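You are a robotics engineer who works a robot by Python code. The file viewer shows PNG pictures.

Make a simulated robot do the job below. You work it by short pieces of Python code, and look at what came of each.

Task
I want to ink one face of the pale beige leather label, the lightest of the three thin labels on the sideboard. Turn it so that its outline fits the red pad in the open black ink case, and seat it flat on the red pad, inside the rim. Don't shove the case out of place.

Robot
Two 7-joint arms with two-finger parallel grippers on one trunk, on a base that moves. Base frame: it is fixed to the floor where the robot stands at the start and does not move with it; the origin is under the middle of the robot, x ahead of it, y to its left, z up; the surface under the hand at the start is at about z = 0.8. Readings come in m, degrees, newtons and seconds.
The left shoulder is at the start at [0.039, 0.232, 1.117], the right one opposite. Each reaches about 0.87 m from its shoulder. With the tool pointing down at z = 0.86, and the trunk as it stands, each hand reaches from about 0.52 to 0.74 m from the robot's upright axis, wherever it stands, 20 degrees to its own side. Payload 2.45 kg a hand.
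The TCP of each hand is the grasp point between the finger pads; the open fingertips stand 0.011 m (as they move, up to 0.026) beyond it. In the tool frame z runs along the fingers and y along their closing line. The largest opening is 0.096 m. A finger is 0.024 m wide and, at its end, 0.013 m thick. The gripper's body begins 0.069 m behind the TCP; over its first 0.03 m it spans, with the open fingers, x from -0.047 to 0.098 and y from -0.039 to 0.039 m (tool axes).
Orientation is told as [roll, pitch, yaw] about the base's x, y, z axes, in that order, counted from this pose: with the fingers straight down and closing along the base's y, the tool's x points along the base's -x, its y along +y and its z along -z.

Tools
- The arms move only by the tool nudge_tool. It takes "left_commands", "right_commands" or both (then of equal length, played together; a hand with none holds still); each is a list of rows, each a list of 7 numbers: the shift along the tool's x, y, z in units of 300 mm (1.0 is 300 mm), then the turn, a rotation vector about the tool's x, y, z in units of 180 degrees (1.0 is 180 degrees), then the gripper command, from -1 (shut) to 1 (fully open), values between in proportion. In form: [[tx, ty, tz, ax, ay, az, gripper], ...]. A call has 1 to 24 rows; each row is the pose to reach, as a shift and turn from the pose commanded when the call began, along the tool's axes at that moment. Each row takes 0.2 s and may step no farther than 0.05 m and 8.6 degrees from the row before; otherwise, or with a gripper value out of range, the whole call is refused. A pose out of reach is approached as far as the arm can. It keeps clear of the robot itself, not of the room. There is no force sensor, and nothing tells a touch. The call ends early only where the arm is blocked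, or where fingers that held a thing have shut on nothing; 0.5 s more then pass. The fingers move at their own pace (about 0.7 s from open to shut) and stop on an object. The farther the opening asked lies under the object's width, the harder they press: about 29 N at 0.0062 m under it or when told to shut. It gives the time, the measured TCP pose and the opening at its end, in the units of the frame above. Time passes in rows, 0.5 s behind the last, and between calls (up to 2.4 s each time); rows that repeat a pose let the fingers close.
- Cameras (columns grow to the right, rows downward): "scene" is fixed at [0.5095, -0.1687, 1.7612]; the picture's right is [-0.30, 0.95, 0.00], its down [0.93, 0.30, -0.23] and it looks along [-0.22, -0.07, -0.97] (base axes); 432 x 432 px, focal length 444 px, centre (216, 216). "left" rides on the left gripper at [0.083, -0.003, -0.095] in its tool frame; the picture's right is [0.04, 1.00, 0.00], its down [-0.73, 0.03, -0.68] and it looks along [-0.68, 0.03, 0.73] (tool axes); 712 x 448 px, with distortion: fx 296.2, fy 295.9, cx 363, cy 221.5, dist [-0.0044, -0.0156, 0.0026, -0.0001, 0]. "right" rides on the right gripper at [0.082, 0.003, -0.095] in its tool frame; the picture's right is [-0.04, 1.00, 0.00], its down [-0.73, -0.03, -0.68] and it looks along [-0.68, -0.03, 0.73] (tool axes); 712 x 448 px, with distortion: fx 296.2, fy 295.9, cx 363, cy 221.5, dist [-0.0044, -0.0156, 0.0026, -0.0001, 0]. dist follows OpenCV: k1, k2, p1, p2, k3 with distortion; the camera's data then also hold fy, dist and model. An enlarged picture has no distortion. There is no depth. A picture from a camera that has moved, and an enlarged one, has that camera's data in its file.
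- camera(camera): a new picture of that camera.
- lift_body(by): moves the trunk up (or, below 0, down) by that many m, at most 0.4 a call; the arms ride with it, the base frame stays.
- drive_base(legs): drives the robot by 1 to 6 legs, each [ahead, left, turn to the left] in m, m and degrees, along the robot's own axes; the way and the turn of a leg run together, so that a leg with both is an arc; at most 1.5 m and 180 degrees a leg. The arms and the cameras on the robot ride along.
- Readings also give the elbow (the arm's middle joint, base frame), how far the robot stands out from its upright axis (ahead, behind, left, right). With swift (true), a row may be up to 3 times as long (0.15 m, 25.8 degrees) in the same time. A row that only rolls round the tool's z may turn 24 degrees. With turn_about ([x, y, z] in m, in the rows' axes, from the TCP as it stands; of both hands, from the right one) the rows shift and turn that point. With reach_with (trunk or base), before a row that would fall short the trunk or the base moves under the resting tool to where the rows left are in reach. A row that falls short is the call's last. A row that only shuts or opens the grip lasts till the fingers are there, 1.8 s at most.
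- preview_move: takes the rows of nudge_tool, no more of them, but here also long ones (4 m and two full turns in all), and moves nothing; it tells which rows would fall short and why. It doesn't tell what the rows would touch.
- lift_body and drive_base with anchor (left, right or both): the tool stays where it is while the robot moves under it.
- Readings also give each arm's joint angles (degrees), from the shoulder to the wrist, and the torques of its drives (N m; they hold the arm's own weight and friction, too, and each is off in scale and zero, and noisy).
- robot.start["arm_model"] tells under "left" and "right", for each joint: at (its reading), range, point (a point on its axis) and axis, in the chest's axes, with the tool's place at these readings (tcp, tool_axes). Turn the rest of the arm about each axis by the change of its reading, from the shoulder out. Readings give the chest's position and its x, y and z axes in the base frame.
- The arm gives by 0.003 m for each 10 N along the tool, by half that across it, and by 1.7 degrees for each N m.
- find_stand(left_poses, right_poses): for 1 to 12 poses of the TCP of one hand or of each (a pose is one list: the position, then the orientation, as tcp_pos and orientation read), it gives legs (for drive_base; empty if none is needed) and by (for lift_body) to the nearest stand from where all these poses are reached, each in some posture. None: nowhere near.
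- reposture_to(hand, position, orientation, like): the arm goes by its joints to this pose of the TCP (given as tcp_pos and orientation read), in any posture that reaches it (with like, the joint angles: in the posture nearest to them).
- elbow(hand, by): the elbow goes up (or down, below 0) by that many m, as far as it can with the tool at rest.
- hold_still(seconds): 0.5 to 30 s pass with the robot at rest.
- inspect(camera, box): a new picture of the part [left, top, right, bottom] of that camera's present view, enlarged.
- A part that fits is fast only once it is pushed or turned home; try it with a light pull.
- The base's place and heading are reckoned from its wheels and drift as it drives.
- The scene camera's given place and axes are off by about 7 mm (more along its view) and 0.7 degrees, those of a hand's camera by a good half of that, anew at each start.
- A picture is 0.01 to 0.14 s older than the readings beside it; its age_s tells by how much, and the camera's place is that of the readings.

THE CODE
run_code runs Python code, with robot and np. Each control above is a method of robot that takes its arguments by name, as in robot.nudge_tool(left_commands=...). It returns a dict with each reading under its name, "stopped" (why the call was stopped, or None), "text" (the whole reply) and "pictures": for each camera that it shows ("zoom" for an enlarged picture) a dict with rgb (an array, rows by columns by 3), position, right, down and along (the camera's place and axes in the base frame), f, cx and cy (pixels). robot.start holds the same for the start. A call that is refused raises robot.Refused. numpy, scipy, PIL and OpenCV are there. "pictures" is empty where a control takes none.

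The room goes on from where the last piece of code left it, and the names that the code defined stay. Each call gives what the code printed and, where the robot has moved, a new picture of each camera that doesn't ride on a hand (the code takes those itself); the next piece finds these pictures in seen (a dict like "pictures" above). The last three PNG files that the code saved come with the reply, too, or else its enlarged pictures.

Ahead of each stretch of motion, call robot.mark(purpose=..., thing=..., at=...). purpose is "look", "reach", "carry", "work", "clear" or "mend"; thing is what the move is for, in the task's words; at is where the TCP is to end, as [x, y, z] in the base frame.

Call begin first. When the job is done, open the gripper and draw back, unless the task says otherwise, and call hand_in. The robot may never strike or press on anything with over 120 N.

Request:
begin()

```text
The code runs in /workdir/runs/start0.
time_s: 0.0
left_tcp_pos: [0.4461, -0.0779, 1.0542]
left_orientation: [0.1, 0.1, 0.0]
left_gripper_width: 0.0959
left_joint angles: [102.2, 3.2, -73.8, 85.1, -84.2, 106.9, -96.2]
left_joint torques: [20.39, 1.35, 8.44, 0.55, 0.11, 0.03, -0.09]
left_elbow: [0.3808, 0.2191, 1.1707]
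right_tcp_pos: [0.3604, -0.5134, 1.0822]
right_orientation: [0.0, 0.0, 0.0]
right_gripper_width: 0.0958
right_joint angles: [12.6, 102.1, 12.2, 103.6, 106.8, -105.8, 16.4]
right_joint torques: [6.15, 14.35, 8.2, -1.31, -0.01, 0.06, 0.25]
right_elbow: [0.0594, -0.5665, 1.1995]
trunk travel left (down, up): [-0.286, 0.281]
robot x, y, heading: [0.0012, 0.0039, -0.2]
stands out: [0.493, 0.29, 0.294, 0.639]
chest position: [0.0232, -0.0031, 1.118]
chest axes: [[0.9957, 0.0003, -0.0922], [0.0, 1.0, 0.0035], [0.0922, -0.0035, 0.9957]]
at 0 s; pictures: scene
```

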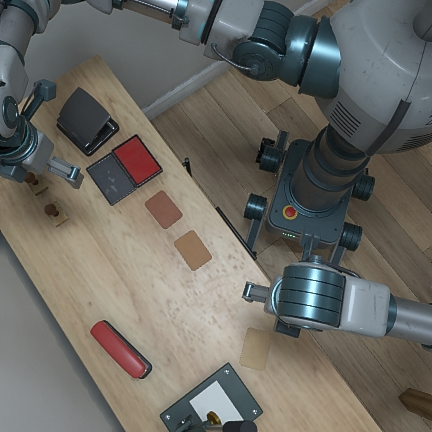

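```python
from PIL import Image
import json
print(robot.start.keys())
print(robot.start["text"])
print(robot.start["arm_model"])
def info(p):
    return {k:(v if k!='rgb' else v.shape) for k,v in p.items()}
print(info(robot.start['pictures']['scene']))
r=robot.inspect(camera="scene",box=[0,0,432,432])
print(r['text']); print(info(r['pictures']['zoom']))
Image.fromarray(r['pictures']['zoom']['rgb']).save('a.png')
L0=robot.camera(camera="left")['pictures']['left']; R0=robot.camera(camera="right")['pictures']['right']
print(info(L0)); print(info(R0))
Image.fromarray(L0['rgb']).save('l0.png');Image.fromarray(R0['rgb']).save('r0.png')
```

```text
dict_keys(['stopped', 'text', 'time_s', 'left_tcp_pos', 'left_orientation', 'left_gripper_width', 'left_joint angles', 'left_joint torques', 'left_elbow', 'right_tcp_pos', 'right_orientation', 'right_gripper_width', 'right_joint angles', 'right_joint torques', 'right_elbow', 'trunk travel left (down, up)', 'robot x, y, heading', 'stands out', 'chest position', 'chest axes', 'pictures', 'arm_model'])
time_s: 0.0
left_tcp_pos: [0.4461, -0.0779, 1.0542]
left_orientation: [0.1, 0.1, 0.0]
left_gripper_width: 0.0959
left_joint angles: [102.2, 3.2, -73.8, 85.1, -84.2, 106.9, -96.2]
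left_joint torques: [20.39, 1.35, 8.44, 0.55, 0.11, 0.03, -0.09]
left_elbow: [0.3808, 0.2191, 1.1707]
right_tcp_pos: [0.3604, -0.5134, 1.0822]
right_orientation: [0.0, 0.0, 0.0]
right_gripper_width: 0.0958
right_joint angles: [12.6, 102.1, 12.2, 103.6, 106.8, -105.8, 16.4]
right_joint torques: [6.15, 14.35, 8.2, -1.31, -0.01, 0.06, 0.25]
right_elbow: [0.0594, -0.5665, 1.1995]
trunk travel left (down, up): [-0.286, 0.281]
robot x, y, heading: [0.0012, 0.0039, -0.2]
stands out: [0.493, 0.29, 0.294, 0.639]
chest position: [0.0232, -0.0031, 1.118]
chest axes: [[0.9957, 0.0003, -0.0922], [0.0, 1.0, 0.0035], [0.0922, -0.0035, 0.9957]]
{'left': {'at': [102.22, 3.18, -73.76, 85.13, -84.16, 106.93, -96.17], 'range': [[-66.0, 170.0], [-23.0, 147.0], [-147.0, 147.0], [2.0, 144.0], [-164.0, 164.0], [-115.0, 115.0], [-172.0, 172.0]], 'point': [[0.0158, 0.1653, 0.0004], [0.0158, 0.2363, 0.0002], [0.1162, 0.242, 0.0223], [0.3502, 0.2263, 0.0826], [0.3873, 0.1342, 0.1194], [0.4033, -0.0703, 0.1851], [0.4085, -0.0706, 0.1303]], 'axis': [[-0.0003, -1.0, 0.0035], [-0.2153, 0.0034, 0.9765], [-0.9751, -0.0559, -0.2148], [0.2218, -0.2826, -0.9332], [-0.0743, 0.9494, -0.3051], [0.9898, 0.1075, 0.0936], [-0.0948, 0.0057, 0.9955]], 'slides': [False, False, False, False, False, False, False], 'tcp': [0.4229, -0.0715, -0.0206], 'tool_axes': [[-0.9955, -0.0001, -0.0948], [0.0004, 1.0, -0.0057], [0.0948, -0.0057, -0.9955]]}, 'right': {'at': [12.61, 102.12, 12.22, 103.63, 106.77, -105.83, 16.43], 'range': [[-66.0, 170.0], [-23.0, 147.0], [-147.0, 147.0], [2.0, 144.0], [-164.0, 164.0], [-115.0, 115.0], [-172.0, 172.0]], 'point': [[0.0157, -0.1575, 0.0015], [0.0157, -0.2285, 0.0018], [0.0109, -0.3291, 0.0232], [0.0272, -0.5624, 0.0859], [0.1228, -0.5631, 0.1313], [0.3151, -0.504, 0.2084], [0.3203, -0.5043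, 0.1536]], 'axis': [[-0.0003, -1.0, 0.0035], [-0.9751, -0.0005, -0.2219], [-0.0469, -0.977, 0.208], [-0.4184, 0.2083, 0.8841], [0.8926, 0.2746, 0.3577], [0.2818, -0.9589, 0.033], [0.0952, -0.0063, -0.9954]], 'slides': [False, False, False, False, False, False, False], 'tcp': [0.3347, -0.5053, 0.0027], 'tool_axes': [[-0.9955, -0.0008, -0.0952], [-0.0002, 1.0, -0.0063], [0.0952, -0.0063, -0.9954]]}}
{'position': array([ 0.5095, -0.1687,  1.7612]), 'right': array([-0.3046,  0.9525,  0.    ]), 'down': array([ 0.9262,  0.2962, -0.2334]), 'along': array([-0.2223, -0.0711, -0.9724]), 'f': 443.7, 'cx': 216.0, 'cy': 216.0, 'age_s': 0.039, 'rgb': (432, 432, 3)}
1.00 times; it has an f, cx and cy of its own
{'position': array([ 0.5095, -0.1687,  1.7612]), 'right': array([-0.3046,  0.9525,  0.    ]), 'down': array([ 0.9262,  0.2962, -0.2334]), 'along': array([-0.2223, -0.0711, -0.9724]), 'f': 443.7, 'cx': 216.0, 'cy': 216.0, 'age_s': 0.039, 'rgb': (432, 432, 3)}
{'position': array([ 0.3649, -0.0826,  1.15  ]), 'right': array([-0.0396,  0.9992,  0.0013]), 'down': array([0.7342, 0.0283, 0.6784]), 'along': array([ 0.6778,  0.0278, -0.7347]), 'f': 296.2, 'cx': 363.0, 'cy': 221.5, 'fy': 295.9, 'dist': array([-0.0044, -0.0156,  0.0026, -0.0001,  0.    ]), 'model': 'radial', 'age_s': 0.044, 'rgb': (448, 712, 3)}
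{'position': array([ 0.2778, -0.5088,  1.1786]), 'right': array([ 3.930e-02,  9.992e-01, -2.000e-04]), 'down': array([ 0.7338, -0.0288,  0.6788]), 'along': array([ 0.6782, -0.0268, -0.7344]), 'f': 296.2, 'cx': 363.0, 'cy': 221.5, 'fy': 295.9, 'dist': array([-0.0044, -0.0156,  0.0026, -0.0001,  0.    ]), 'model': 'radial', 'age_s': 0.037, 'rgb': (448, 712, 3)}
at 0 s; pictures: a.png, l0.png, r0.png
```

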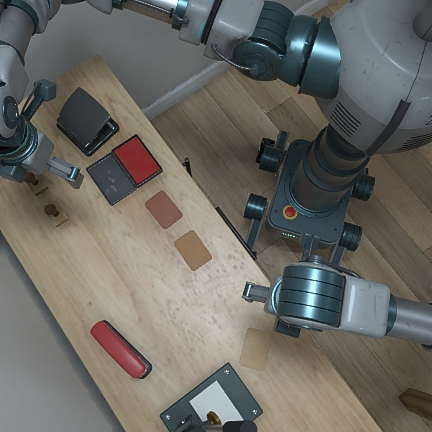

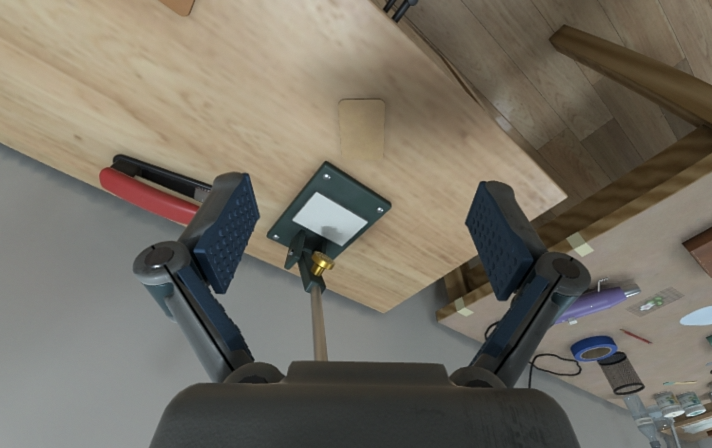

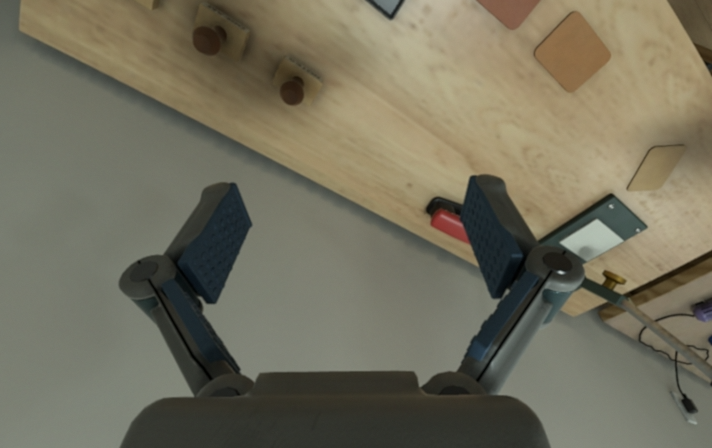

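```python
def zoom(cam,box,name,scale=None):
    r=robot.inspect(camera=cam,box=box)
    p=r['pictures']['zoom']
    im=Image.fromarray(p['rgb'])
    if scale: im=im.resize((im.width*scale,im.height*scale),Image.LANCZOS)
    im.save(name)
    print(r['text'], info(p))
    return p
Zc=zoom("scene",[80,125,170,215],'a.png',2)
Zl=zoom("scene",[220,313,292,385],'b.png',2)
Zll=zoom("left",[303,85,423,175],'c.png')
```

```text
4.80 times; it has an f, cx and cy of its own {'position': array([ 0.5095, -0.1687,  1.7612]), 'right': array([-0.3046,  0.9525,  0.    ]), 'down': array([ 0.9262,  0.2962, -0.2334]), 'along': array([-0.2223, -0.0711, -0.9724]), 'f': 2130.0, 'cx': 652.8, 'cy': 436.8, 'age_s': 0.039, 'rgb': (432, 432, 3)}
6.00 times; it has an f, cx and cy of its own {'position': array([ 0.5095, -0.1687,  1.7612]), 'right': array([-0.3046,  0.9525,  0.    ]), 'down': array([ 0.9262,  0.2962, -0.2334]), 'along': array([-0.2223, -0.0711, -0.9724]), 'f': 2662.4, 'cx': -24.0, 'cy': -582.0, 'age_s': 0.039, 'rgb': (432, 432, 3)}
4.94 times; it has an f, cx and cy of its own {'position': array([ 0.3649, -0.0826,  1.15  ]), 'right': array([-0.0396,  0.9992,  0.0013]), 'down': array([0.7342, 0.0283, 0.6784]), 'along': array([ 0.6778,  0.0278, -0.7347]), 'f': 1463.3, 'cx': 355.9, 'cy': 679.0, 'age_s': 0.044, 'rgb': (449, 712, 3)}
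at 0 s; pictures: a.png, b.png, c.png
```

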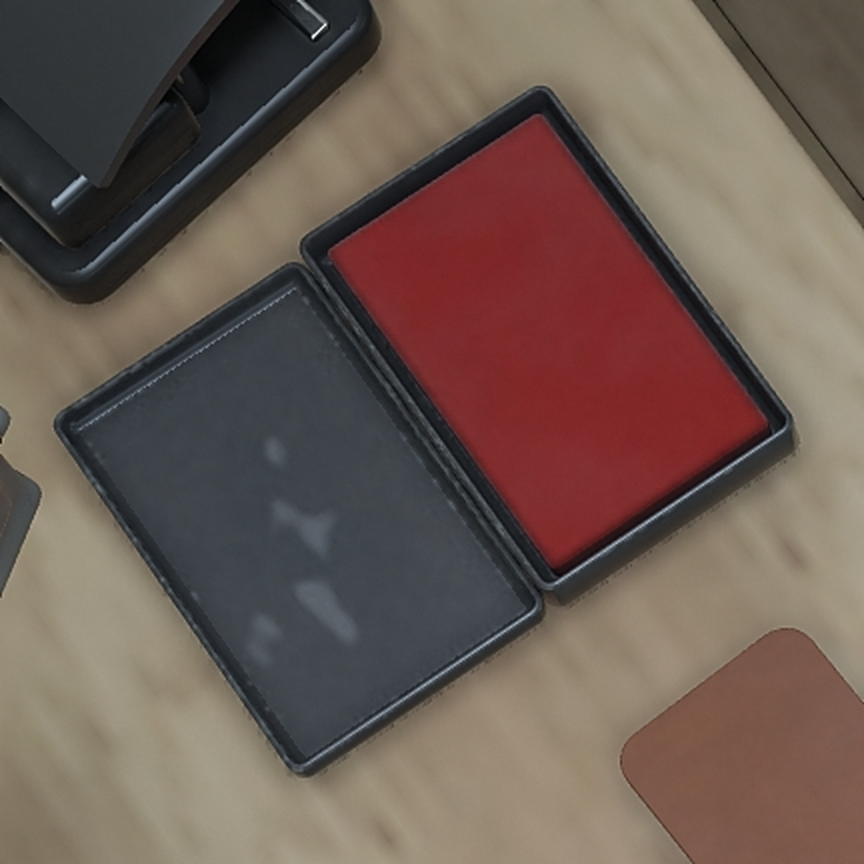

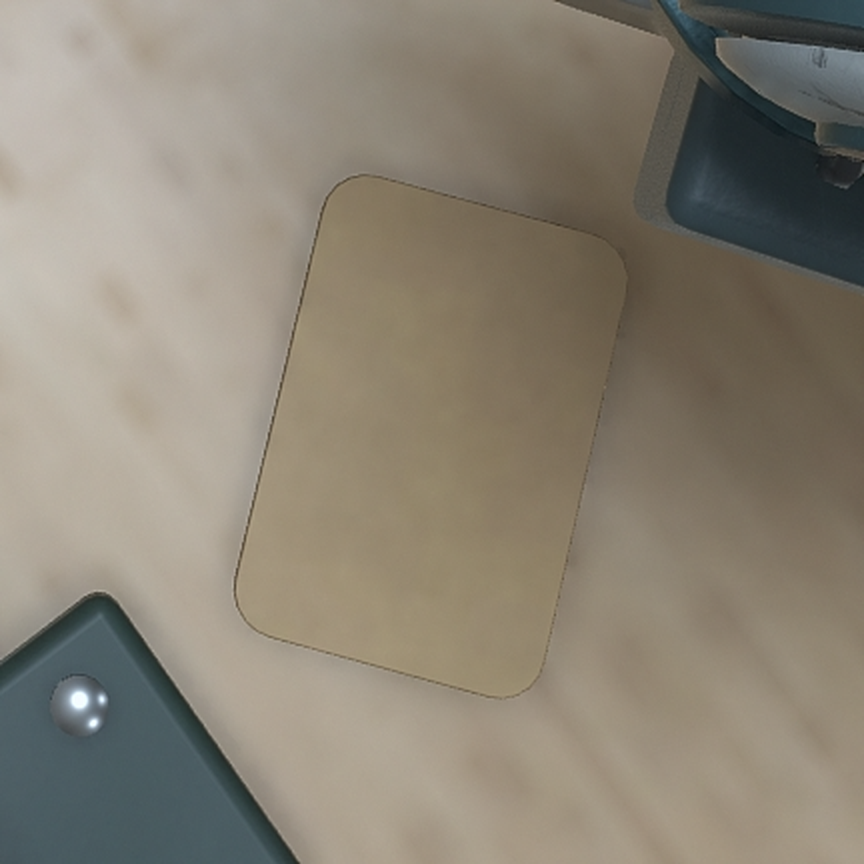

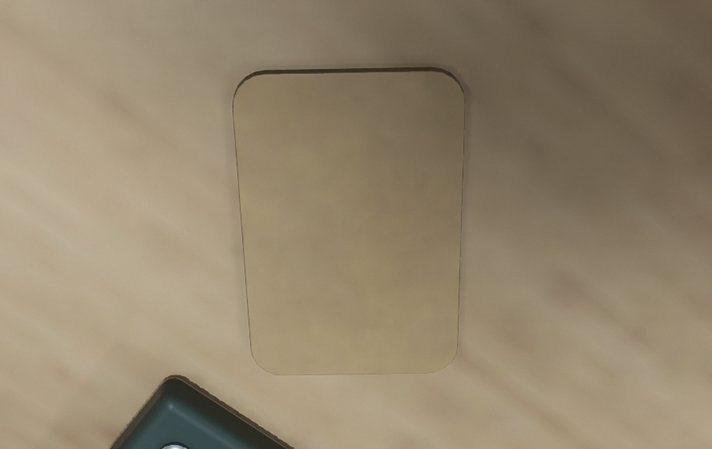

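```python
Zrl=zoom("right",[596,128,712,208],'a.png',2)
Zrc=zoom("right",[325,0,445,75],'b.png',2)
Zll2=zoom("left",[303,90,421,165],'c.png',2)
```

```text
5.22 times; it has an f, cx and cy of its own {'position': array([ 0.2778, -0.5088,  1.1786]), 'right': array([ 3.930e-02,  9.992e-01, -2.000e-04]), 'down': array([ 0.7338, -0.0288,  0.6788]), 'along': array([ 0.6782, -0.0268, -0.7344]), 'f': 1547.4, 'cx': -1220.4, 'cy': 522.9, 'age_s': 0.037, 'rgb': (449, 712, 3)}
5.78 times; it has an f, cx and cy of its own {'position': array([ 0.2778, -0.5088,  1.1786]), 'right': array([ 3.930e-02,  9.992e-01, -2.000e-04]), 'down': array([ 0.7338, -0.0288,  0.6788]), 'along': array([ 0.6782, -0.0268, -0.7344]), 'f': 1712.2, 'cx': 226.7, 'cy': 1301.9, 'age_s': 0.037, 'rgb': (449, 712, 3)}
5.93 times; it has an f, cx and cy of its own {'position': array([ 0.3649, -0.0826,  1.15  ]), 'right': array([-0.0396,  0.9992,  0.0013]), 'down': array([0.7342, 0.0283, 0.6784]), 'along': array([ 0.6778,  0.0278, -0.7347]), 'f': 1757.4, 'cx': 361.8, 'cy': 785.1, 'age_s': 0.044, 'rgb': (449, 712, 3)}
at 0 s; pictures: a.png, b.png, c.png
```

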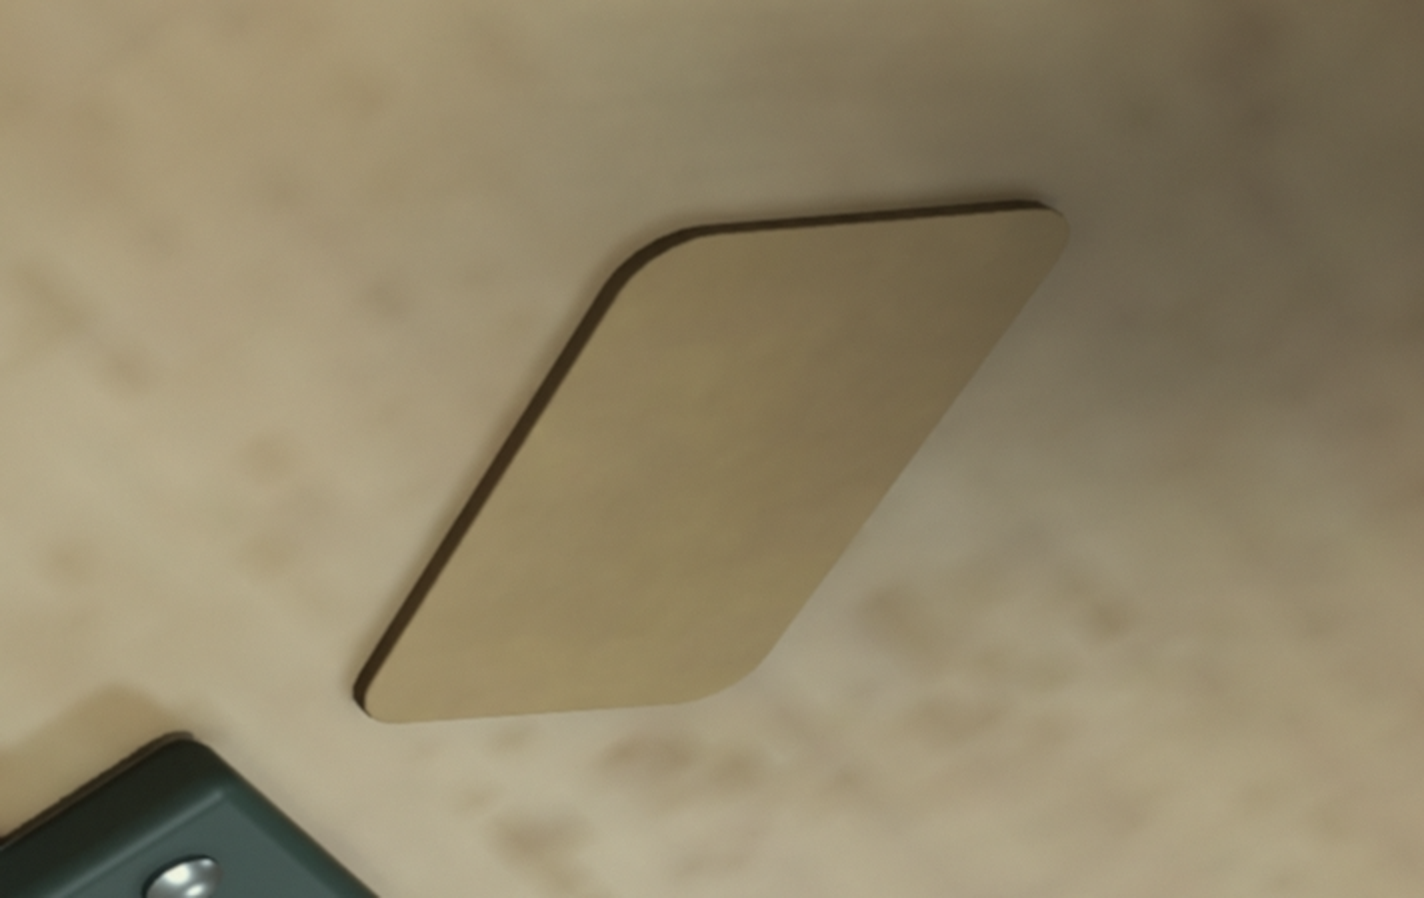

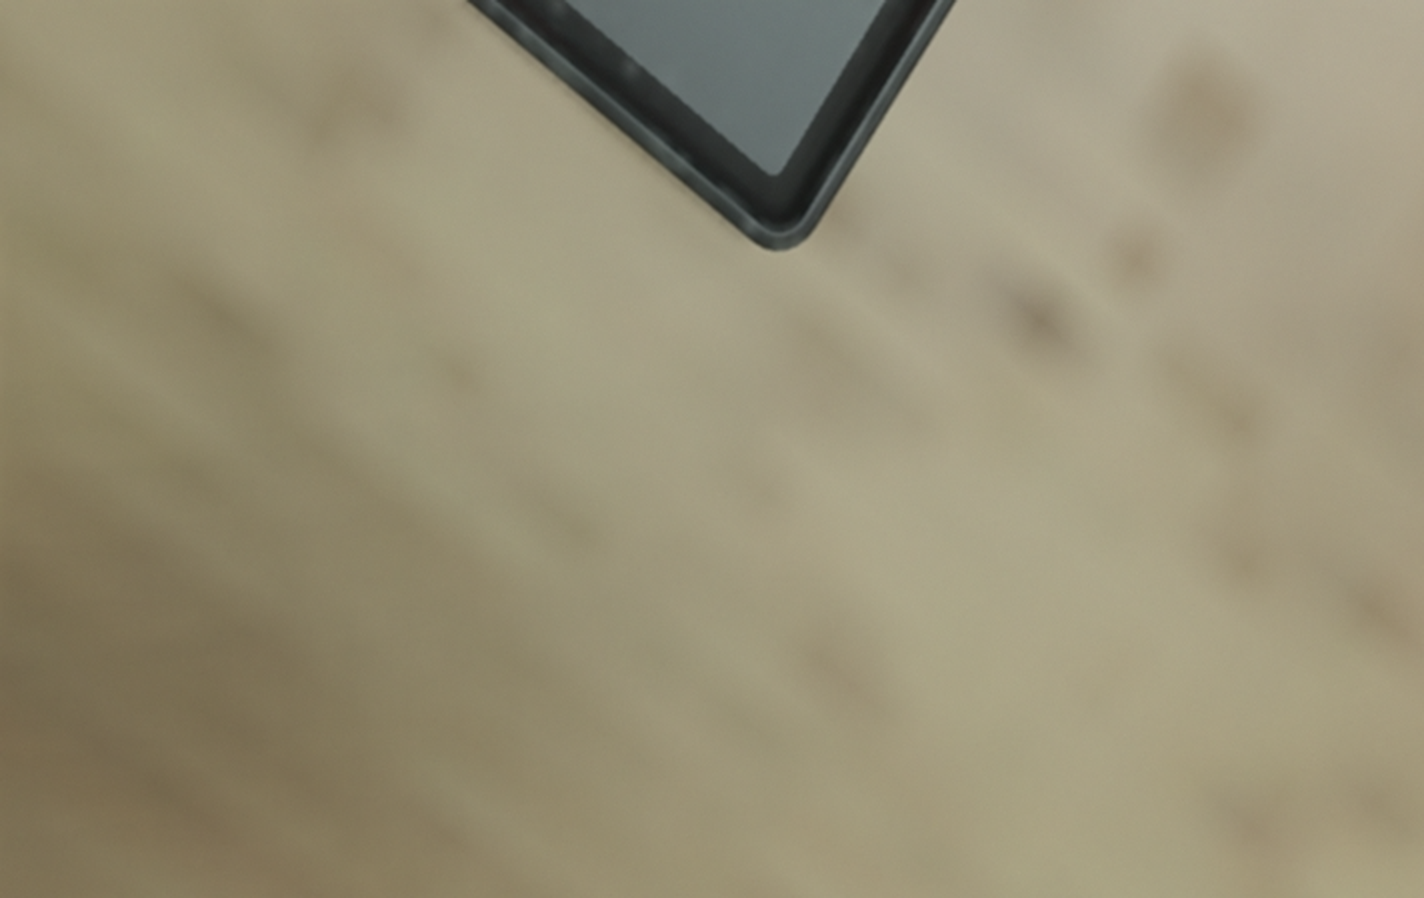

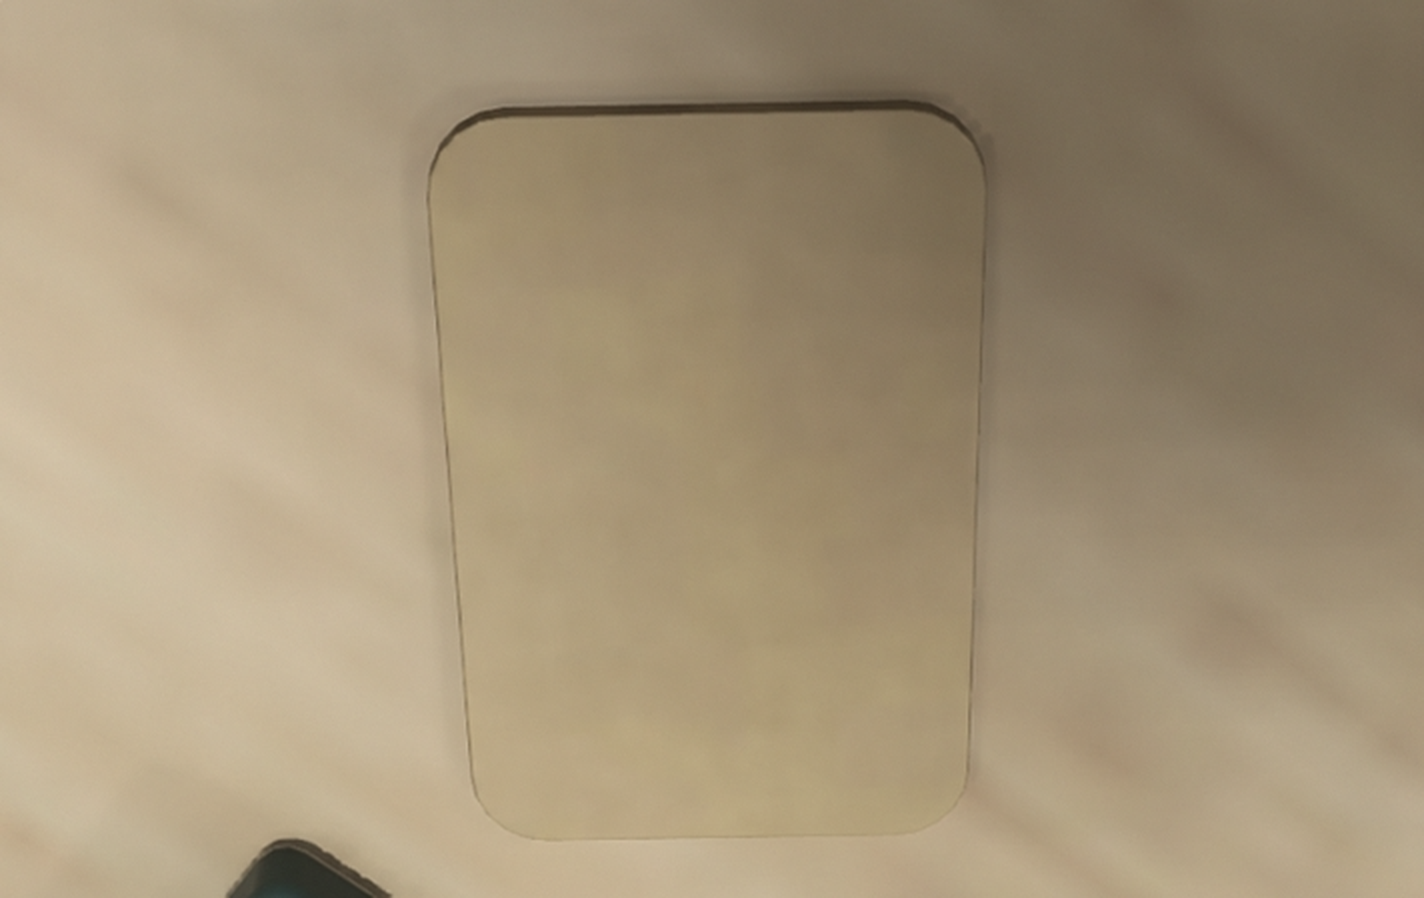

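```python
np.set_printoptions(precision=4,suppress=True,linewidth=150)
import cv2
def ray(p,u,v,s=1):
    u=(u+0.5)/s-0.5 if False else u/s; v=v/s
    if p.get('dist') is not None:
        K=np.array([[p['f'],0,p['cx']],[0,p['fy'],p['cy']],[0,0,1]])
        x,y=cv2.undistortPoints(np.array([[[u,v]]],float),K,p['dist'])[0,0]
    else:
        x=(u-p['cx'])/p['f']; y=(v-p['cy'])/p['f']
    d=p['along']+x*p['right']+y*p['down']
    return np.array(p['position']),d/np.linalg.norm(d)
def onz(p,u,v,z,s=1):
    o,d=ray(p,u,v,s); return o+d*(z-o[2])/d[2]
def proj(p,X,s=1):
    d=np.asarray(X)-p['position']; z=d@p['along']
    return np.stack([(d@p['right'])/z*p['f']+p['cx'],(d@p['down'])/z*p['f']+p['cy']],-1)*s
def tri(rays):
    A=np.zeros((3,3));b=np.zeros(3)
    for o,d in rays:
        M=np.eye(3)-np.outer(d,d);A+=M;b+=M@o
    X=np.linalg.solve(A,b)
    return X,[np.linalg.norm(np.cross(X-o,d)) for o,d in rays]
def isect(l1,l2):
    a=np.cross([*l1[0],1],[*l1[1],1]);b=np.cross([*l2[0],1],[*l2[1],1]);c=np.cross(a.astype(float),b.astype(float));return c[:2]/c[2]
def corners(ls): return [isect(ls[i],ls[(i+1)%4]) for i in range(4)]
# order: near(-x) edge, +y edge, far edge, -y edge
cL=corners([((510,117),(905,109)),((987,180),(968,780)),((545,840),(900,833)),((428,195),(473,785))])
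cS=corners([((378,176),(600,235)),((626,285),(544,665)),((270,637),(490,696)),((322,210),(236,580))])
cR=corners([((710,236),(1030,209)),((1064,250),(770,655)),((400,723),(680,703)),((622,288),(368,692))])
for a,b,c in zip(cL,cS,cR):
    print('LS',tri([ray(Zll2,*a,2),ray(Zl,*b,2)]),'LR',tri([ray(Zll2,*a,2),ray(Zrl,*c,2)]),'SR',tri([ray(Zl,*b,2),ray(Zrl,*c,2)]))
for z in (0.79,0.80,0.81):
  for nm,P,cs in (('L',Zll2,cL),('S',Zl,cS),('R',Zrl,cR)):
    X=np.array([onz(P,*c,z,2) for c in cs])
    e=X[1]-X[0]+X[2]-X[3]
    print(z,nm,X.mean(0),[round(np.linalg.norm(X[i]-X[(i+1)%4]),4) for i in range(4)],np.degrees(np.arctan2(e[1],e[0])))
print('pad')
cP=[(543,109),(773,426),(555,574),(326,251)]
for z in (0.80,0.81,0.82):
    X=np.array([onz(Zc,*c,z,2) for c in cP]);e=X[1]-X[0]+X[2]-X[3]
    print(z,X.mean(0),[round(np.linalg.norm(X[i]-X[(i+1)%4]),4) for i in range(4)],np.degrees(np.arctan2(e[1],e[0])))
S0=robot.start['pictures']['scene']
for px in [(98,55),(200,186),(300,325),(380,428),(0,230),(125,430)]: print(px,onz(S0,*px,0.8))
```

```text
LS (array([ 0.494 , -0.0492,  0.7948]), [np.float64(0.001408881106297856), np.float64(0.0014088811062978517)]) LR (array([ 0.4906, -0.0515,  0.8044]), [np.float64(0.00020349353239953417), np.float64(0.00020349353239951825)]) SR (array([ 0.4934, -0.0481,  0.8012]), [np.float64(0.0009553363402388066), np.float64(0.0009553363402387559)])
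LS (array([ 0.5733, -0.0449,  0.7994]), [np.float64(0.0013867213068171165), np.float64(0.0013867213068171082)]) LR (array([ 0.5704, -0.0469,  0.805 ]), [np.float64(0.0005394312911472845), np.float64(0.0005394312911473307)]) SR (array([ 0.573 , -0.0438,  0.8026]), [np.float64(0.0001420740540289297), np.float64(0.00014207405402910455)])
LS (array([ 0.576 , -0.0999,  0.8012]), [np.float64(0.0019216990565846682), np.float64(0.0019216990565847022)]) LR (array([ 0.5739, -0.1017,  0.8045]), [np.float64(0.0004354420632534628), np.float64(0.00043544206325359146)]) SR (array([ 0.5766, -0.0982,  0.8016]), [np.float64(0.00022331105156433667), np.float64(0.0002233110515642621)])
LS (array([ 0.4965, -0.1046,  0.7987]), [np.float64(0.0022163163541033906), np.float64(0.002216316354103358)]) LR (array([ 0.494 , -0.1064,  0.8041]), [np.float64(0.00024786587235493536), np.float64(0.0002478658723549189)]) SR (array([ 0.4969, -0.1024,  0.8002]), [np.float64(0.00044996808146579464), np.float64(0.00044996808146560724)])
0.79 L [ 0.5388 -0.0763  0.79  ] [np.float64(0.0832), np.float64(0.0572), np.float64(0.0833), np.float64(0.0572)] 3.36953884919101
0.79 S [ 0.5356 -0.0721  0.79  ] [np.float64(0.08), np.float64(0.055), np.float64(0.0802), np.float64(0.0548)] 3.447564534777708
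0.79 R [ 0.5425 -0.0597  0.79  ] [np.float64(0.084), np.float64(0.0577), np.float64(0.0837), np.float64(0.0574)] 3.8640166670937655
0.8 L [ 0.534  -0.0765  0.8   ] [np.float64(0.0809), np.float64(0.0556), np.float64(0.081), np.float64(0.0556)] 3.369538849191013
0.8 S [ 0.5353 -0.0731  0.8   ] [np.float64(0.0792), np.float64(0.0545), np.float64(0.0793), np.float64(0.0542)] 3.447564534777696
0.8 R [ 0.5357 -0.0713  0.8   ] [np.float64(0.0818), np.float64(0.0562), np.float64(0.0816), np.float64(0.0559)] 3.8640166670937726
0.81 L [ 0.5292 -0.0766  0.81  ] [np.float64(0.0786), np.float64(0.054), np.float64(0.0787), np.float64(0.054)] 3.3695388491910125
0.81 S [ 0.5351 -0.0741  0.81  ] [np.float64(0.0784), np.float64(0.0539), np.float64(0.0785), np.float64(0.0537)] 3.447564534777706
0.81 R [ 0.5289 -0.0828  0.81  ] [np.float64(0.0797), np.float64(0.0547), np.float64(0.0794), np.float64(0.0544)] 3.8640166670937717
pad
0.8 [ 0.2194 -0.4516  0.8   ] [np.float64(0.0998), np.float64(0.0624), np.float64(0.1001), np.float64(0.0625)] 53.408311478847075
0.81 [ 0.2225 -0.4487  0.81  ] [np.float64(0.0987), np.float64(0.0618), np.float64(0.099), np.float64(0.0619)] 53.40831147884706
0.82 [ 0.2255 -0.4457  0.82  ] [np.float64(0.0977), np.float64(0.0611), np.float64(0.098), np.float64(0.0612)] 53.408311478847054
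(98, 55) [-0.0074 -0.6363  0.8   ]
(200, 186) [ 0.2342 -0.2948  0.8   ]
(300, 325) [0.4606 0.0012 0.8   ]
(380, 428) [0.605 0.206 0.8  ]
(0, 230) [ 0.4656 -0.6842  0.8   ]
(125, 430) [ 0.7637 -0.2782  0.8   ]
at 0 s; pictures: none, as the robot has not moved
```

```python
from scipy.spatial.transform import Rotation as Rot, Slerp
R_DOWN=np.diag([-1.,1,-1])
def Rof(o): return Rot.from_euler('xyz',o,degrees=True).as_matrix()@R_DOWN
def row(p0,R0,p,R,g):
    t=R0.T@(np.array(p)-p0)/0.3
    a=Rot.from_matrix(R0.T@R).as_rotvec()/np.pi
    return [*map(float,t),*map(float,a),float(g)]
poses=[[0.533,-0.0765,0.90,0,0,3.4],[0.533,-0.0765,0.82,0,0,3.4],[0.223,-0.448,0.90,0,0,53.4],[0.223,-0.448,0.835,0,0,53.4]]
for h in ('left','right'):
    try:
        r=robot.find_stand(**{h+'_poses':poses}); print(h,r['text'])
    except Exception as e: print(e)
    p0=np.array(robot.start[h+'_tcp_pos']);R0_=Rof(robot.start[h+'_orientation'])
    rows=[row(p0,R0_,q[:3],Rof(q[3:]),0.4) for q in [poses[0],poses[1],poses[0],poses[2],poses[3]]]
    r=robot.preview_move(**{h+'_commands':rows}); print(h,r['text'])
F1=zoom("right",[130,160,330,310],'a.png',2)
F2=zoom("right",[400,160,600,310],'b.png',2)
F3=zoom("scene",[20,130,100,210],'c.png',2)
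```

```text
left legs: [[-0.075, -0.15, 0.0], [0.0, 0.0, -30.0]]
by: 0.0
left left hand would fall short: row 4, 5 (row 4: joint 2 at its end (1 is at the shoulder); short by 0.26 m and 27.0 degrees; no clear posture reaches the last pose from here; it does with the base -0.212 m ahead and -0.212 to the left; with reach_with the robot looks for a place from which the rows are in reach)
right legs: []
by: 0.0
right right hand would fall short: row 1, 2, 3, 4, 5 (row 1: joint 1, 2 at its end (1 is at the shoulder); short by 0.076 m and 0.0 degrees; another posture of the arm reaches the last pose; with reach_with the robot looks for a place from which the rows are in reach)
2.96 times; it has an f, cx and cy of its own {'position': array([ 0.2778, -0.5088,  1.1786]), 'right': array([ 0.0393,  0.9992, -0.0002]), 'down': array([ 0.7338, -0.0288,  0.6788]), 'along': array([ 0.6782, -0.0268, -0.7344]), 'f': 877.0, 'cx': 753.5, 'cy': 185.7, 'age_s': 0.037, 'rgb': (449, 712, 3)}
2.96 times; it has an f, cx and cy of its own {'position': array([ 0.2778, -0.5088,  1.1786]), 'right': array([ 0.0393,  0.9992, -0.0002]), 'down': array([ 0.7338, -0.0288,  0.6788]), 'along': array([ 0.6782, -0.0268, -0.7344]), 'f': 876.5, 'cx': -53.7, 'cy': 185.8, 'age_s': 0.037, 'rgb': (449, 712, 3)}
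5.40 times; it has an f, cx and cy of its own {'position': array([ 0.5095, -0.1687,  1.7612]), 'right': array([-0.3046,  0.9525,  0.    ]), 'down': array([ 0.9262,  0.2962, -0.2334]), 'along': array([-0.2223, -0.0711, -0.9724]), 'f': 2396.2, 'cx': 1058.4, 'cy': 464.4, 'age_s': 0.039, 'rgb': (432, 432, 3)}
at 0 s; pictures: scene, a.png, b.png, c.png
```

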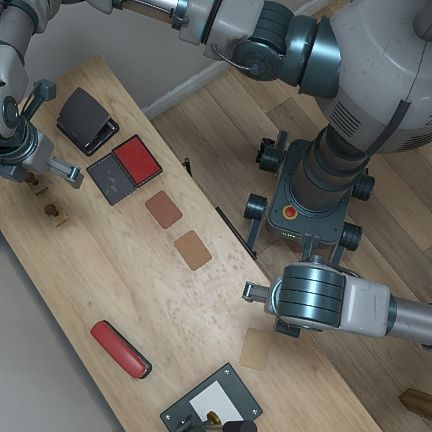

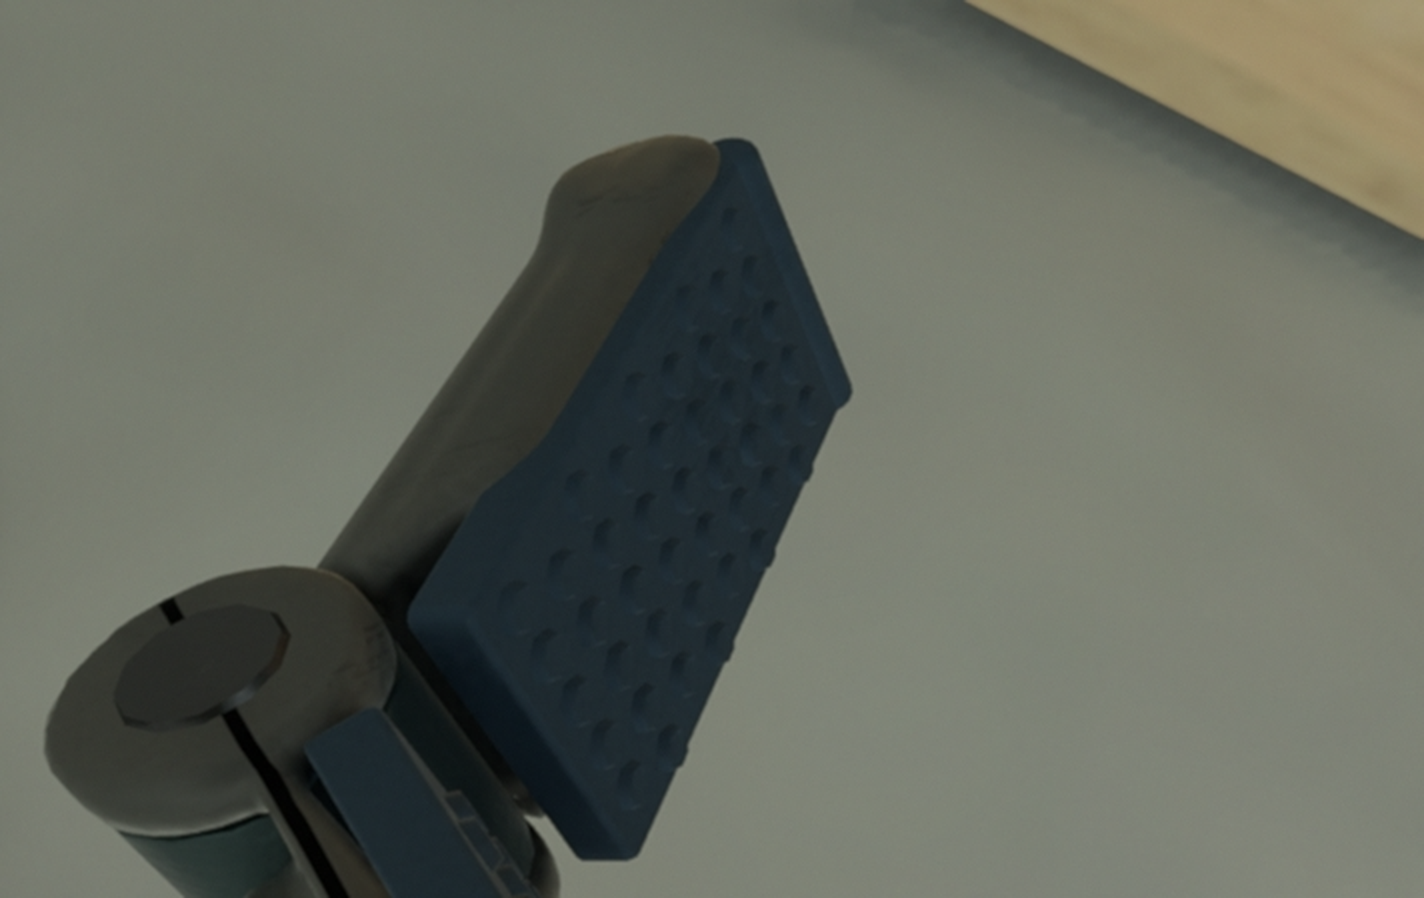

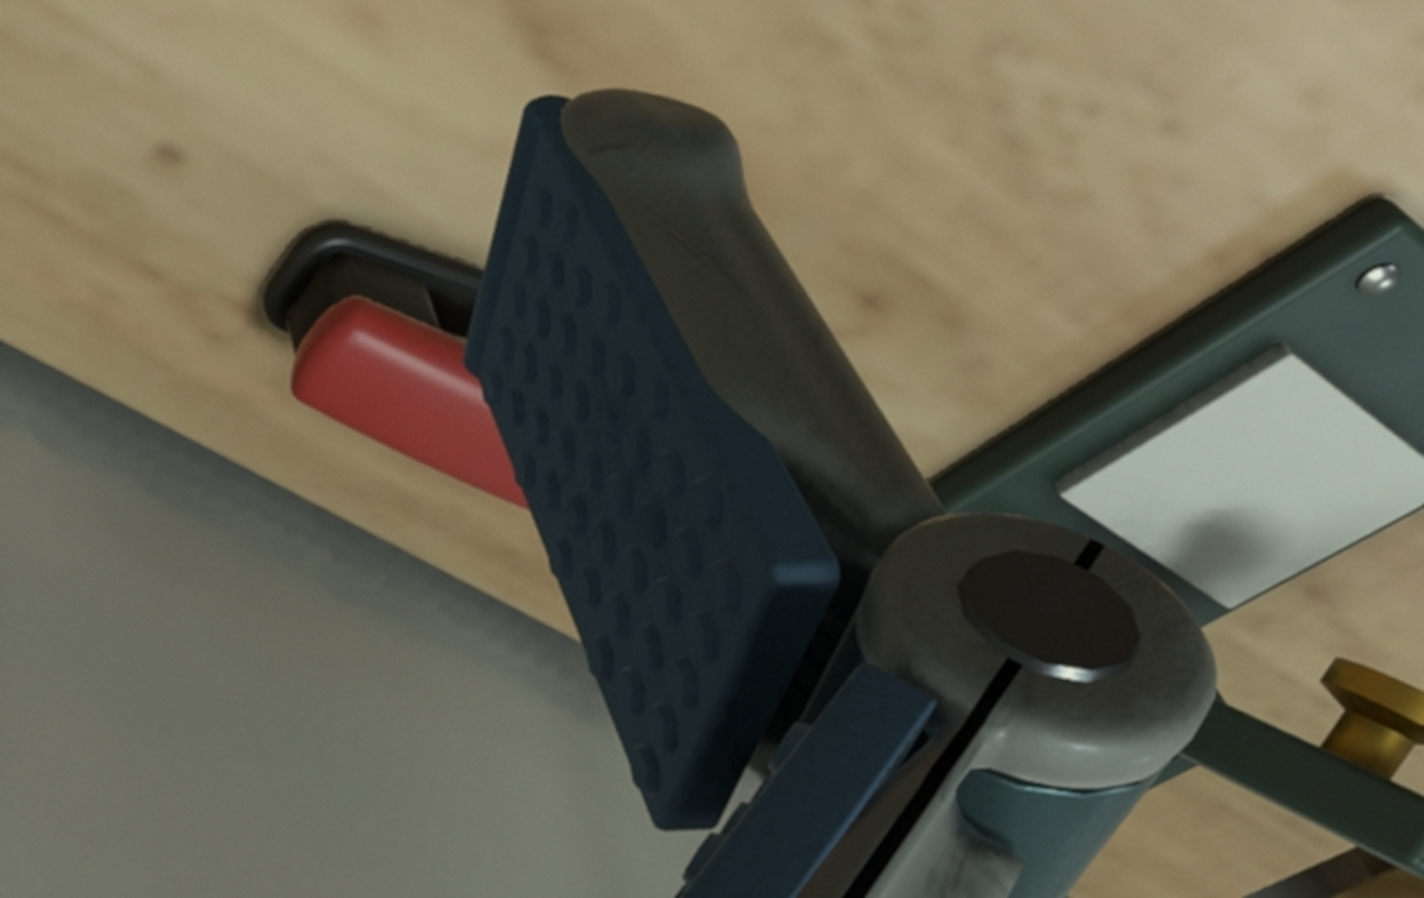

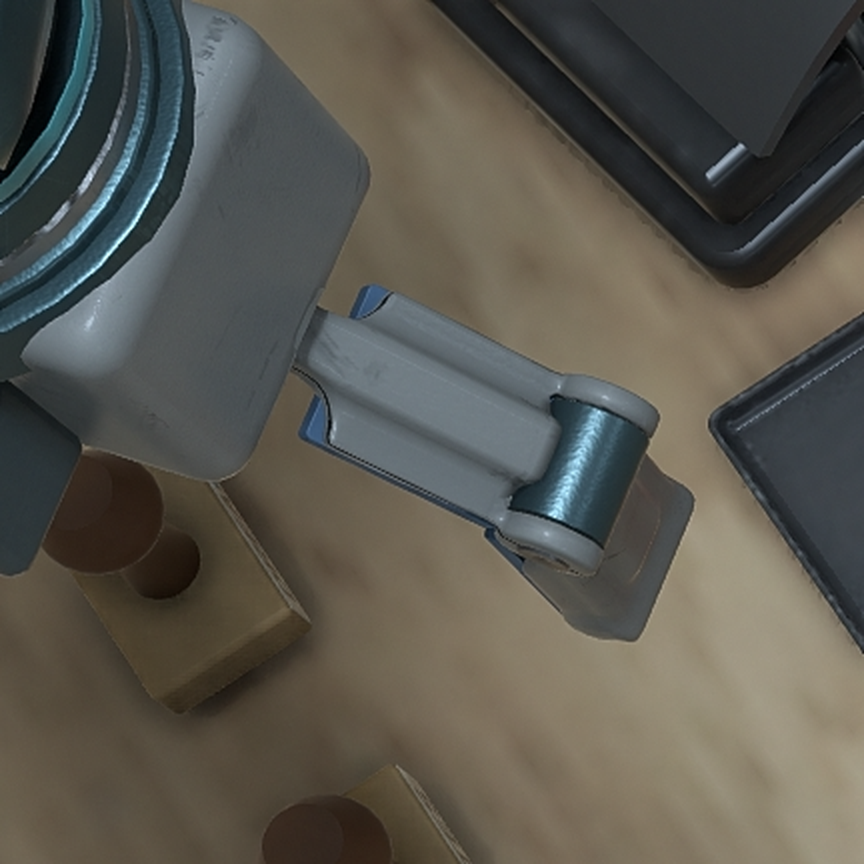

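```python
from scipy.optimize import least_squares
AM=robot.start['arm_model']
def fk(h,q,rd=robot.start,full=False):
    m=AM[h]; R=np.eye(3); t=np.zeros(3); pts=[];axs=[]
    for i in range(7):
        a=np.array(m['axis'][i]);a/=np.linalg.norm(a);p=np.array(m['point'][i])
        pts.append(R@p+t);axs.append(R@a)
        Ri=Rot.from_rotvec(a*np.radians(q[i]-m['at'][i])).as_matrix()
        t=R@(p-Ri@p)+t; R=R@Ri
    C=np.array(rd['chest axes']).T; c=np.array(rd['chest position'])
    P=C@(R@np.array(m['tcp'])+t)+c; Rt=C@R@np.array(m['tool_axes']).T
    if full: return P,Rt,[C@p+c for p in pts],[C@a for a in axs]
    return P,Rt
for h in('left','right'):
    P,Rt,pts,_=fk(h,robot.start[h+'_joint angles'],full=True);print(P,Rt,np.array(pts))
def ik(h,p,R,q0,w=1e-4):
    rg=np.array(AM[h]['range'])
    def f(q):
        P,Rt=fk(h,q); return np.r_[(P-p)*10,Rot.from_matrix(Rt.T@R).as_rotvec(),w*(q-q0)]
    s=least_squares(f,np.clip(q0,rg[:,0]+.1,rg[:,1]-.1),bounds=(rg[:,0],rg[:,1]))
    return s.x,np.linalg.norm(s.fun[:6])
rng=np.random.default_rng(0)
for q in [poses[1],poses[3]]:
    print(q);sol=[]
    rg=np.array(AM['right']['range'])
    for k in range(40):
        x,e=ik('right',np.array(q[:3]),Rof(q[3:]),rng.uniform(rg[:,0],rg[:,1]),1e-5)
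        if e<1e-3: sol.append(np.r_[x,fk('right',x,full=True)[2][3]])
    sol=np.array(sol);print(np.round(sol[np.argsort(sol[:,-1])],2))
for px in [(145,118),(228,68)]: print('wall',onz(S0,*px,0.0))
```

```text
[ 0.4428 -0.0743  1.0579] [[-1.     -0.0007  0.0028]
 [-0.0007  1.     -0.0021]
 [-0.0028 -0.0021 -1.    ]] [[ 0.039   0.1622  1.1175]
 [ 0.039   0.2332  1.1176]
 [ 0.141   0.2389  1.1303]
 [ 0.3795  0.2231  1.1686]
 [ 0.42    0.1309  1.2014]
 [ 0.4422 -0.0738  1.2645]
 [ 0.4423 -0.0739  1.2095]]
[ 0.3568 -0.5083  1.0878] [[-1.     -0.0009  0.003 ]
 [-0.0009  1.     -0.0016]
 [-0.003  -0.0016 -0.9999]] [[ 0.039  -0.1606  1.1175]
 [ 0.039  -0.2316  1.1175]
 [ 0.0362 -0.3323  1.1389]
 [ 0.0582 -0.5658  1.1989]
 [ 0.1576 -0.5667  1.2353]
 [ 0.3563 -0.508   1.2945]
 [ 0.3564 -0.508   1.2394]]
[0.533, -0.0765, 0.82, 0, 0, 3.4]
[[  54.59   10.89  -42.98   85.61   42.15 -115.     42.7     0.31   -0.28    0.91]
 [  54.59   10.89  -42.98   85.61   42.15 -115.     42.7     0.31   -0.28    0.91]
 [  54.59   10.89  -42.98   85.61   42.15 -115.     42.7     0.31   -0.28    0.91]
 [  54.59   10.89  -42.98   85.61   42.15 -115.     42.7     0.31   -0.28    0.91]
 [  59.2    15.09  -51.11   85.63 -129.28  110.23 -132.37    0.32   -0.3     0.94]
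 [  60.98   16.39  -54.1    85.61   53.56 -108.38   49.14    0.33   -0.3     0.94]
 [  66.7    19.7   -63.25   85.61   61.51 -102.59   52.96    0.34   -0.32    0.97]
 [  77.79   23.16  -79.94   85.62 -106.06   91.77 -122.58    0.35   -0.34    1.03]
 [  83.74   23.69  -88.67   85.61   79.88  -85.99   58.76    0.36   -0.34    1.05]
 [  87.41   23.62  -94.02   85.62  -96.52   82.43 -120.71    0.36   -0.34    1.07]
 [  93.32   22.81 -102.73   85.61   89.39  -76.51   59.66    0.37   -0.34    1.1 ]
 [  98.2    21.49 -110.     85.61  -85.45   71.46 -120.52    0.37   -0.33    1.13]
 [  98.44   21.41 -110.36   85.61  -85.19   71.21 -120.54    0.37   -0.33    1.13]
 [ 105.01   18.47 -120.53   85.61  -77.28   63.93 -121.76    0.37   -0.32    1.16]
 [ 110.33   14.91 -129.25   85.61  -69.45   57.52 -123.95    0.37   -0.3     1.19]]
[0.223, -0.448, 0.835, 0, 0, 53.4]
[[ -28.93   46.     42.56  138.06   64.42 -115.    -39.29   -0.07   -0.49    0.92]
 [  58.36  -15.54   79.31  138.05  -64.39 -115.   -166.74    0.31   -0.17    0.92]
 [  58.37  -15.55   79.3   138.06  115.58  115.     13.26    0.31   -0.17    0.92]
 [  58.49  -15.57   79.38  138.06  115.53  114.89   13.2     0.31   -0.17    0.92]
 [ -37.59   51.93   45.14  138.06   68.32 -106.98  -35.54   -0.08   -0.52    0.96]
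 [  69.01  -16.76   87.25  138.06  110.82  104.9     8.66    0.34   -0.16    0.97]
 [ -44.23   55.64   47.92  138.07 -109.49  101.6   146.54   -0.08   -0.53    0.99]
 [ -47.37   57.19   49.39  138.06   71.37  -99.24  -32.62   -0.08   -0.53    1.  ]
 [ -65.93   63.71   60.19  138.06   75.06  -87.83  -29.18   -0.08   -0.55    1.06]
 [ 104.49  114.24 -113.37  138.05   76.36  -83.1   -27.96   -0.07   -0.56    1.09]
 [  91.24  -14.65  103.85  138.05  103.6    82.98    1.91    0.38   -0.17    1.09]
 [  96.85  113.1  -107.94  138.06 -102.74   79.71  152.83   -0.07   -0.56    1.1 ]
 [  86.84  112.12 -100.61  138.06 -101.71   75.58  153.75   -0.06   -0.56    1.13]
 [  82.07  111.84  -97.06  138.06 -101.26   73.69  154.15   -0.06   -0.56    1.14]
 [ 102.28  -11.18  111.8   138.05  100.67   71.18   -0.68    0.38   -0.19    1.15]
 [  57.8   112.17  -78.89  138.06  -99.12   64.2   155.97   -0.04   -0.56    1.18]
 [ 112.91   -6.17  119.05  138.05   97.99   58.93   -2.9     0.37   -0.22    1.21]
 [  26.31  117.67  -57.05  138.06   83.96  -49.21  -21.64    0.     -0.55    1.25]
 [ 122.54   -0.12  125.09  138.05   95.55   46.9    -4.68    0.35   -0.26    1.26]
 [  17.58  120.73  -51.94  138.07  -94.91   43.66  159.08    0.02   -0.54    1.27]
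 [ 125.96    2.37  127.06  138.05   94.64   42.41   -5.25    0.34   -0.27    1.28]
 [   4.17  127.33  -45.62  138.07   87.27  -33.05  -19.77    0.06   -0.52    1.31]
 [  -0.07  129.99  -44.13  138.07   88.16  -29.05  -19.46    0.08   -0.51    1.32]
 [ 142.28   16.46  134.81  138.05   89.24   19.62   -6.74    0.27   -0.35    1.34]
 [ -17.83  144.26  -41.26  138.07  -83.14    8.56  157.76    0.16   -0.45    1.35]
 [ 151.41   25.37  137.51  138.05   80.12    6.51   -1.35    0.22   -0.4     1.36]
 [ -20.46  146.72  -41.36  138.07  102.84   -5.1   -27.25    0.18   -0.44    1.36]
 [ -20.75  147.    -41.37  138.07  -75.92    4.73  151.62    0.18   -0.44    1.36]]
wall [-0.2137 -0.7213  0.    ]
wall [-0.5526 -0.4525  0.    ]
at 0 s; pictures: none, as the robot has not moved
```

```python
st=robot.start
pL=np.array(st['left_tcp_pos']);RL=Rof(st['left_orientation']);pR=np.array(st['right_tcp_pos']);RR=Rof(st['right_orientation'])
def prev(ws,ls):
    rr=[row(pR,RR,w[:3],Rof([0,0,w[3]]),0.4) for w in ws]
    ll=[row(pL,RL,w,RL,1) for w in ls]
    print(robot.preview_move(left_commands=ll,right_commands=rr)['text'])
lp=[0.43,0.22,1.055]
tail=[[0.533,-0.0765,0.82,3.4],[0.533,-0.0765,0.90,3.4],[0.40,-0.30,0.92,30],[0.223,-0.448,0.90,53.4],[0.223,-0.448,0.835,53.4]]
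for mid in ([0.447,-0.295,0.99,2],[0.42,-0.45,0.95,2],[0.50,-0.45,1.0,2],[0.55,-0.35,1.0,2],[0.40,-0.50,0.93,2],[0.5,-0.5,1.08,2]):
    print(mid); prev([mid,[0.533,-0.0765,0.90,3.4]]+tail,[lp]*7)
for px in [(437,318),(712,185),(568,197),(383,313)]: print(px,onz(L0,*px,0.8))
```

```text
[0.447, -0.295, 0.99, 2]
right hand would fall short: row 2, 3, 4, 5 (row 2: joint 1, 2 at its end (1 is at the shoulder); short by 0.076 m and 0.0 degrees; another posture of the arm reaches the last pose; with reach_with the robot looks for a place from which the rows are in reach)
[0.42, -0.45, 0.95, 2]
right hand would fall short: row 2, 3, 4, 5 (row 2: joint 1, 2 at its end (1 is at the shoulder); short by 0.078 m and 0.0 degrees; another posture of the arm reaches the last pose; with reach_with the robot looks for a place from which the rows are in reach)
[0.5, -0.45, 1.0, 2]
right hand would fall short: row 2, 3, 4, 5 (row 2: joint 1, 2 at its end (1 is at the shoulder); short by 0.084 m and 0.0 degrees; another posture of the arm reaches the last pose; with reach_with the robot looks for a place from which the rows are in reach)
[0.55, -0.35, 1.0, 2]
right hand would fall short: row 2, 3, 4, 5 (row 2: joint 1, 2 at its end (1 is at the shoulder); short by 0.094 m and 0.0 degrees; another posture of the arm reaches the last pose; with reach_with the robot looks for a place from which the rows are in reach)
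[0.4, -0.5, 0.93, 2]
right hand would fall short: row 2, 3, 4, 5 (row 2: joint 1, 2 at its end (1 is at the shoulder); short by 0.076 m and 0.0 degrees; another posture of the arm reaches the last pose; with reach_with the robot looks for a place from which the rows are in reach)
[0.5, -0.5, 1.08, 2]
right hand would fall short: row 2, 3, 4, 5 (row 2: joint 1, 2 at its end (1 is at the shoulder); short by 0.082 m and 0.0 degrees; another posture of the arm reaches the last pose; with reach_with the robot looks for a place from which the rows are in reach)
(437, 318) [0.983  0.1127 0.8   ]
(712, 185) [0.5906 0.4514 0.8   ]
(568, 197) [0.625  0.2366 0.8   ]
(383, 313) [ 0.9658 -0.0133  0.8   ]
at 0 s; pictures: scene
```

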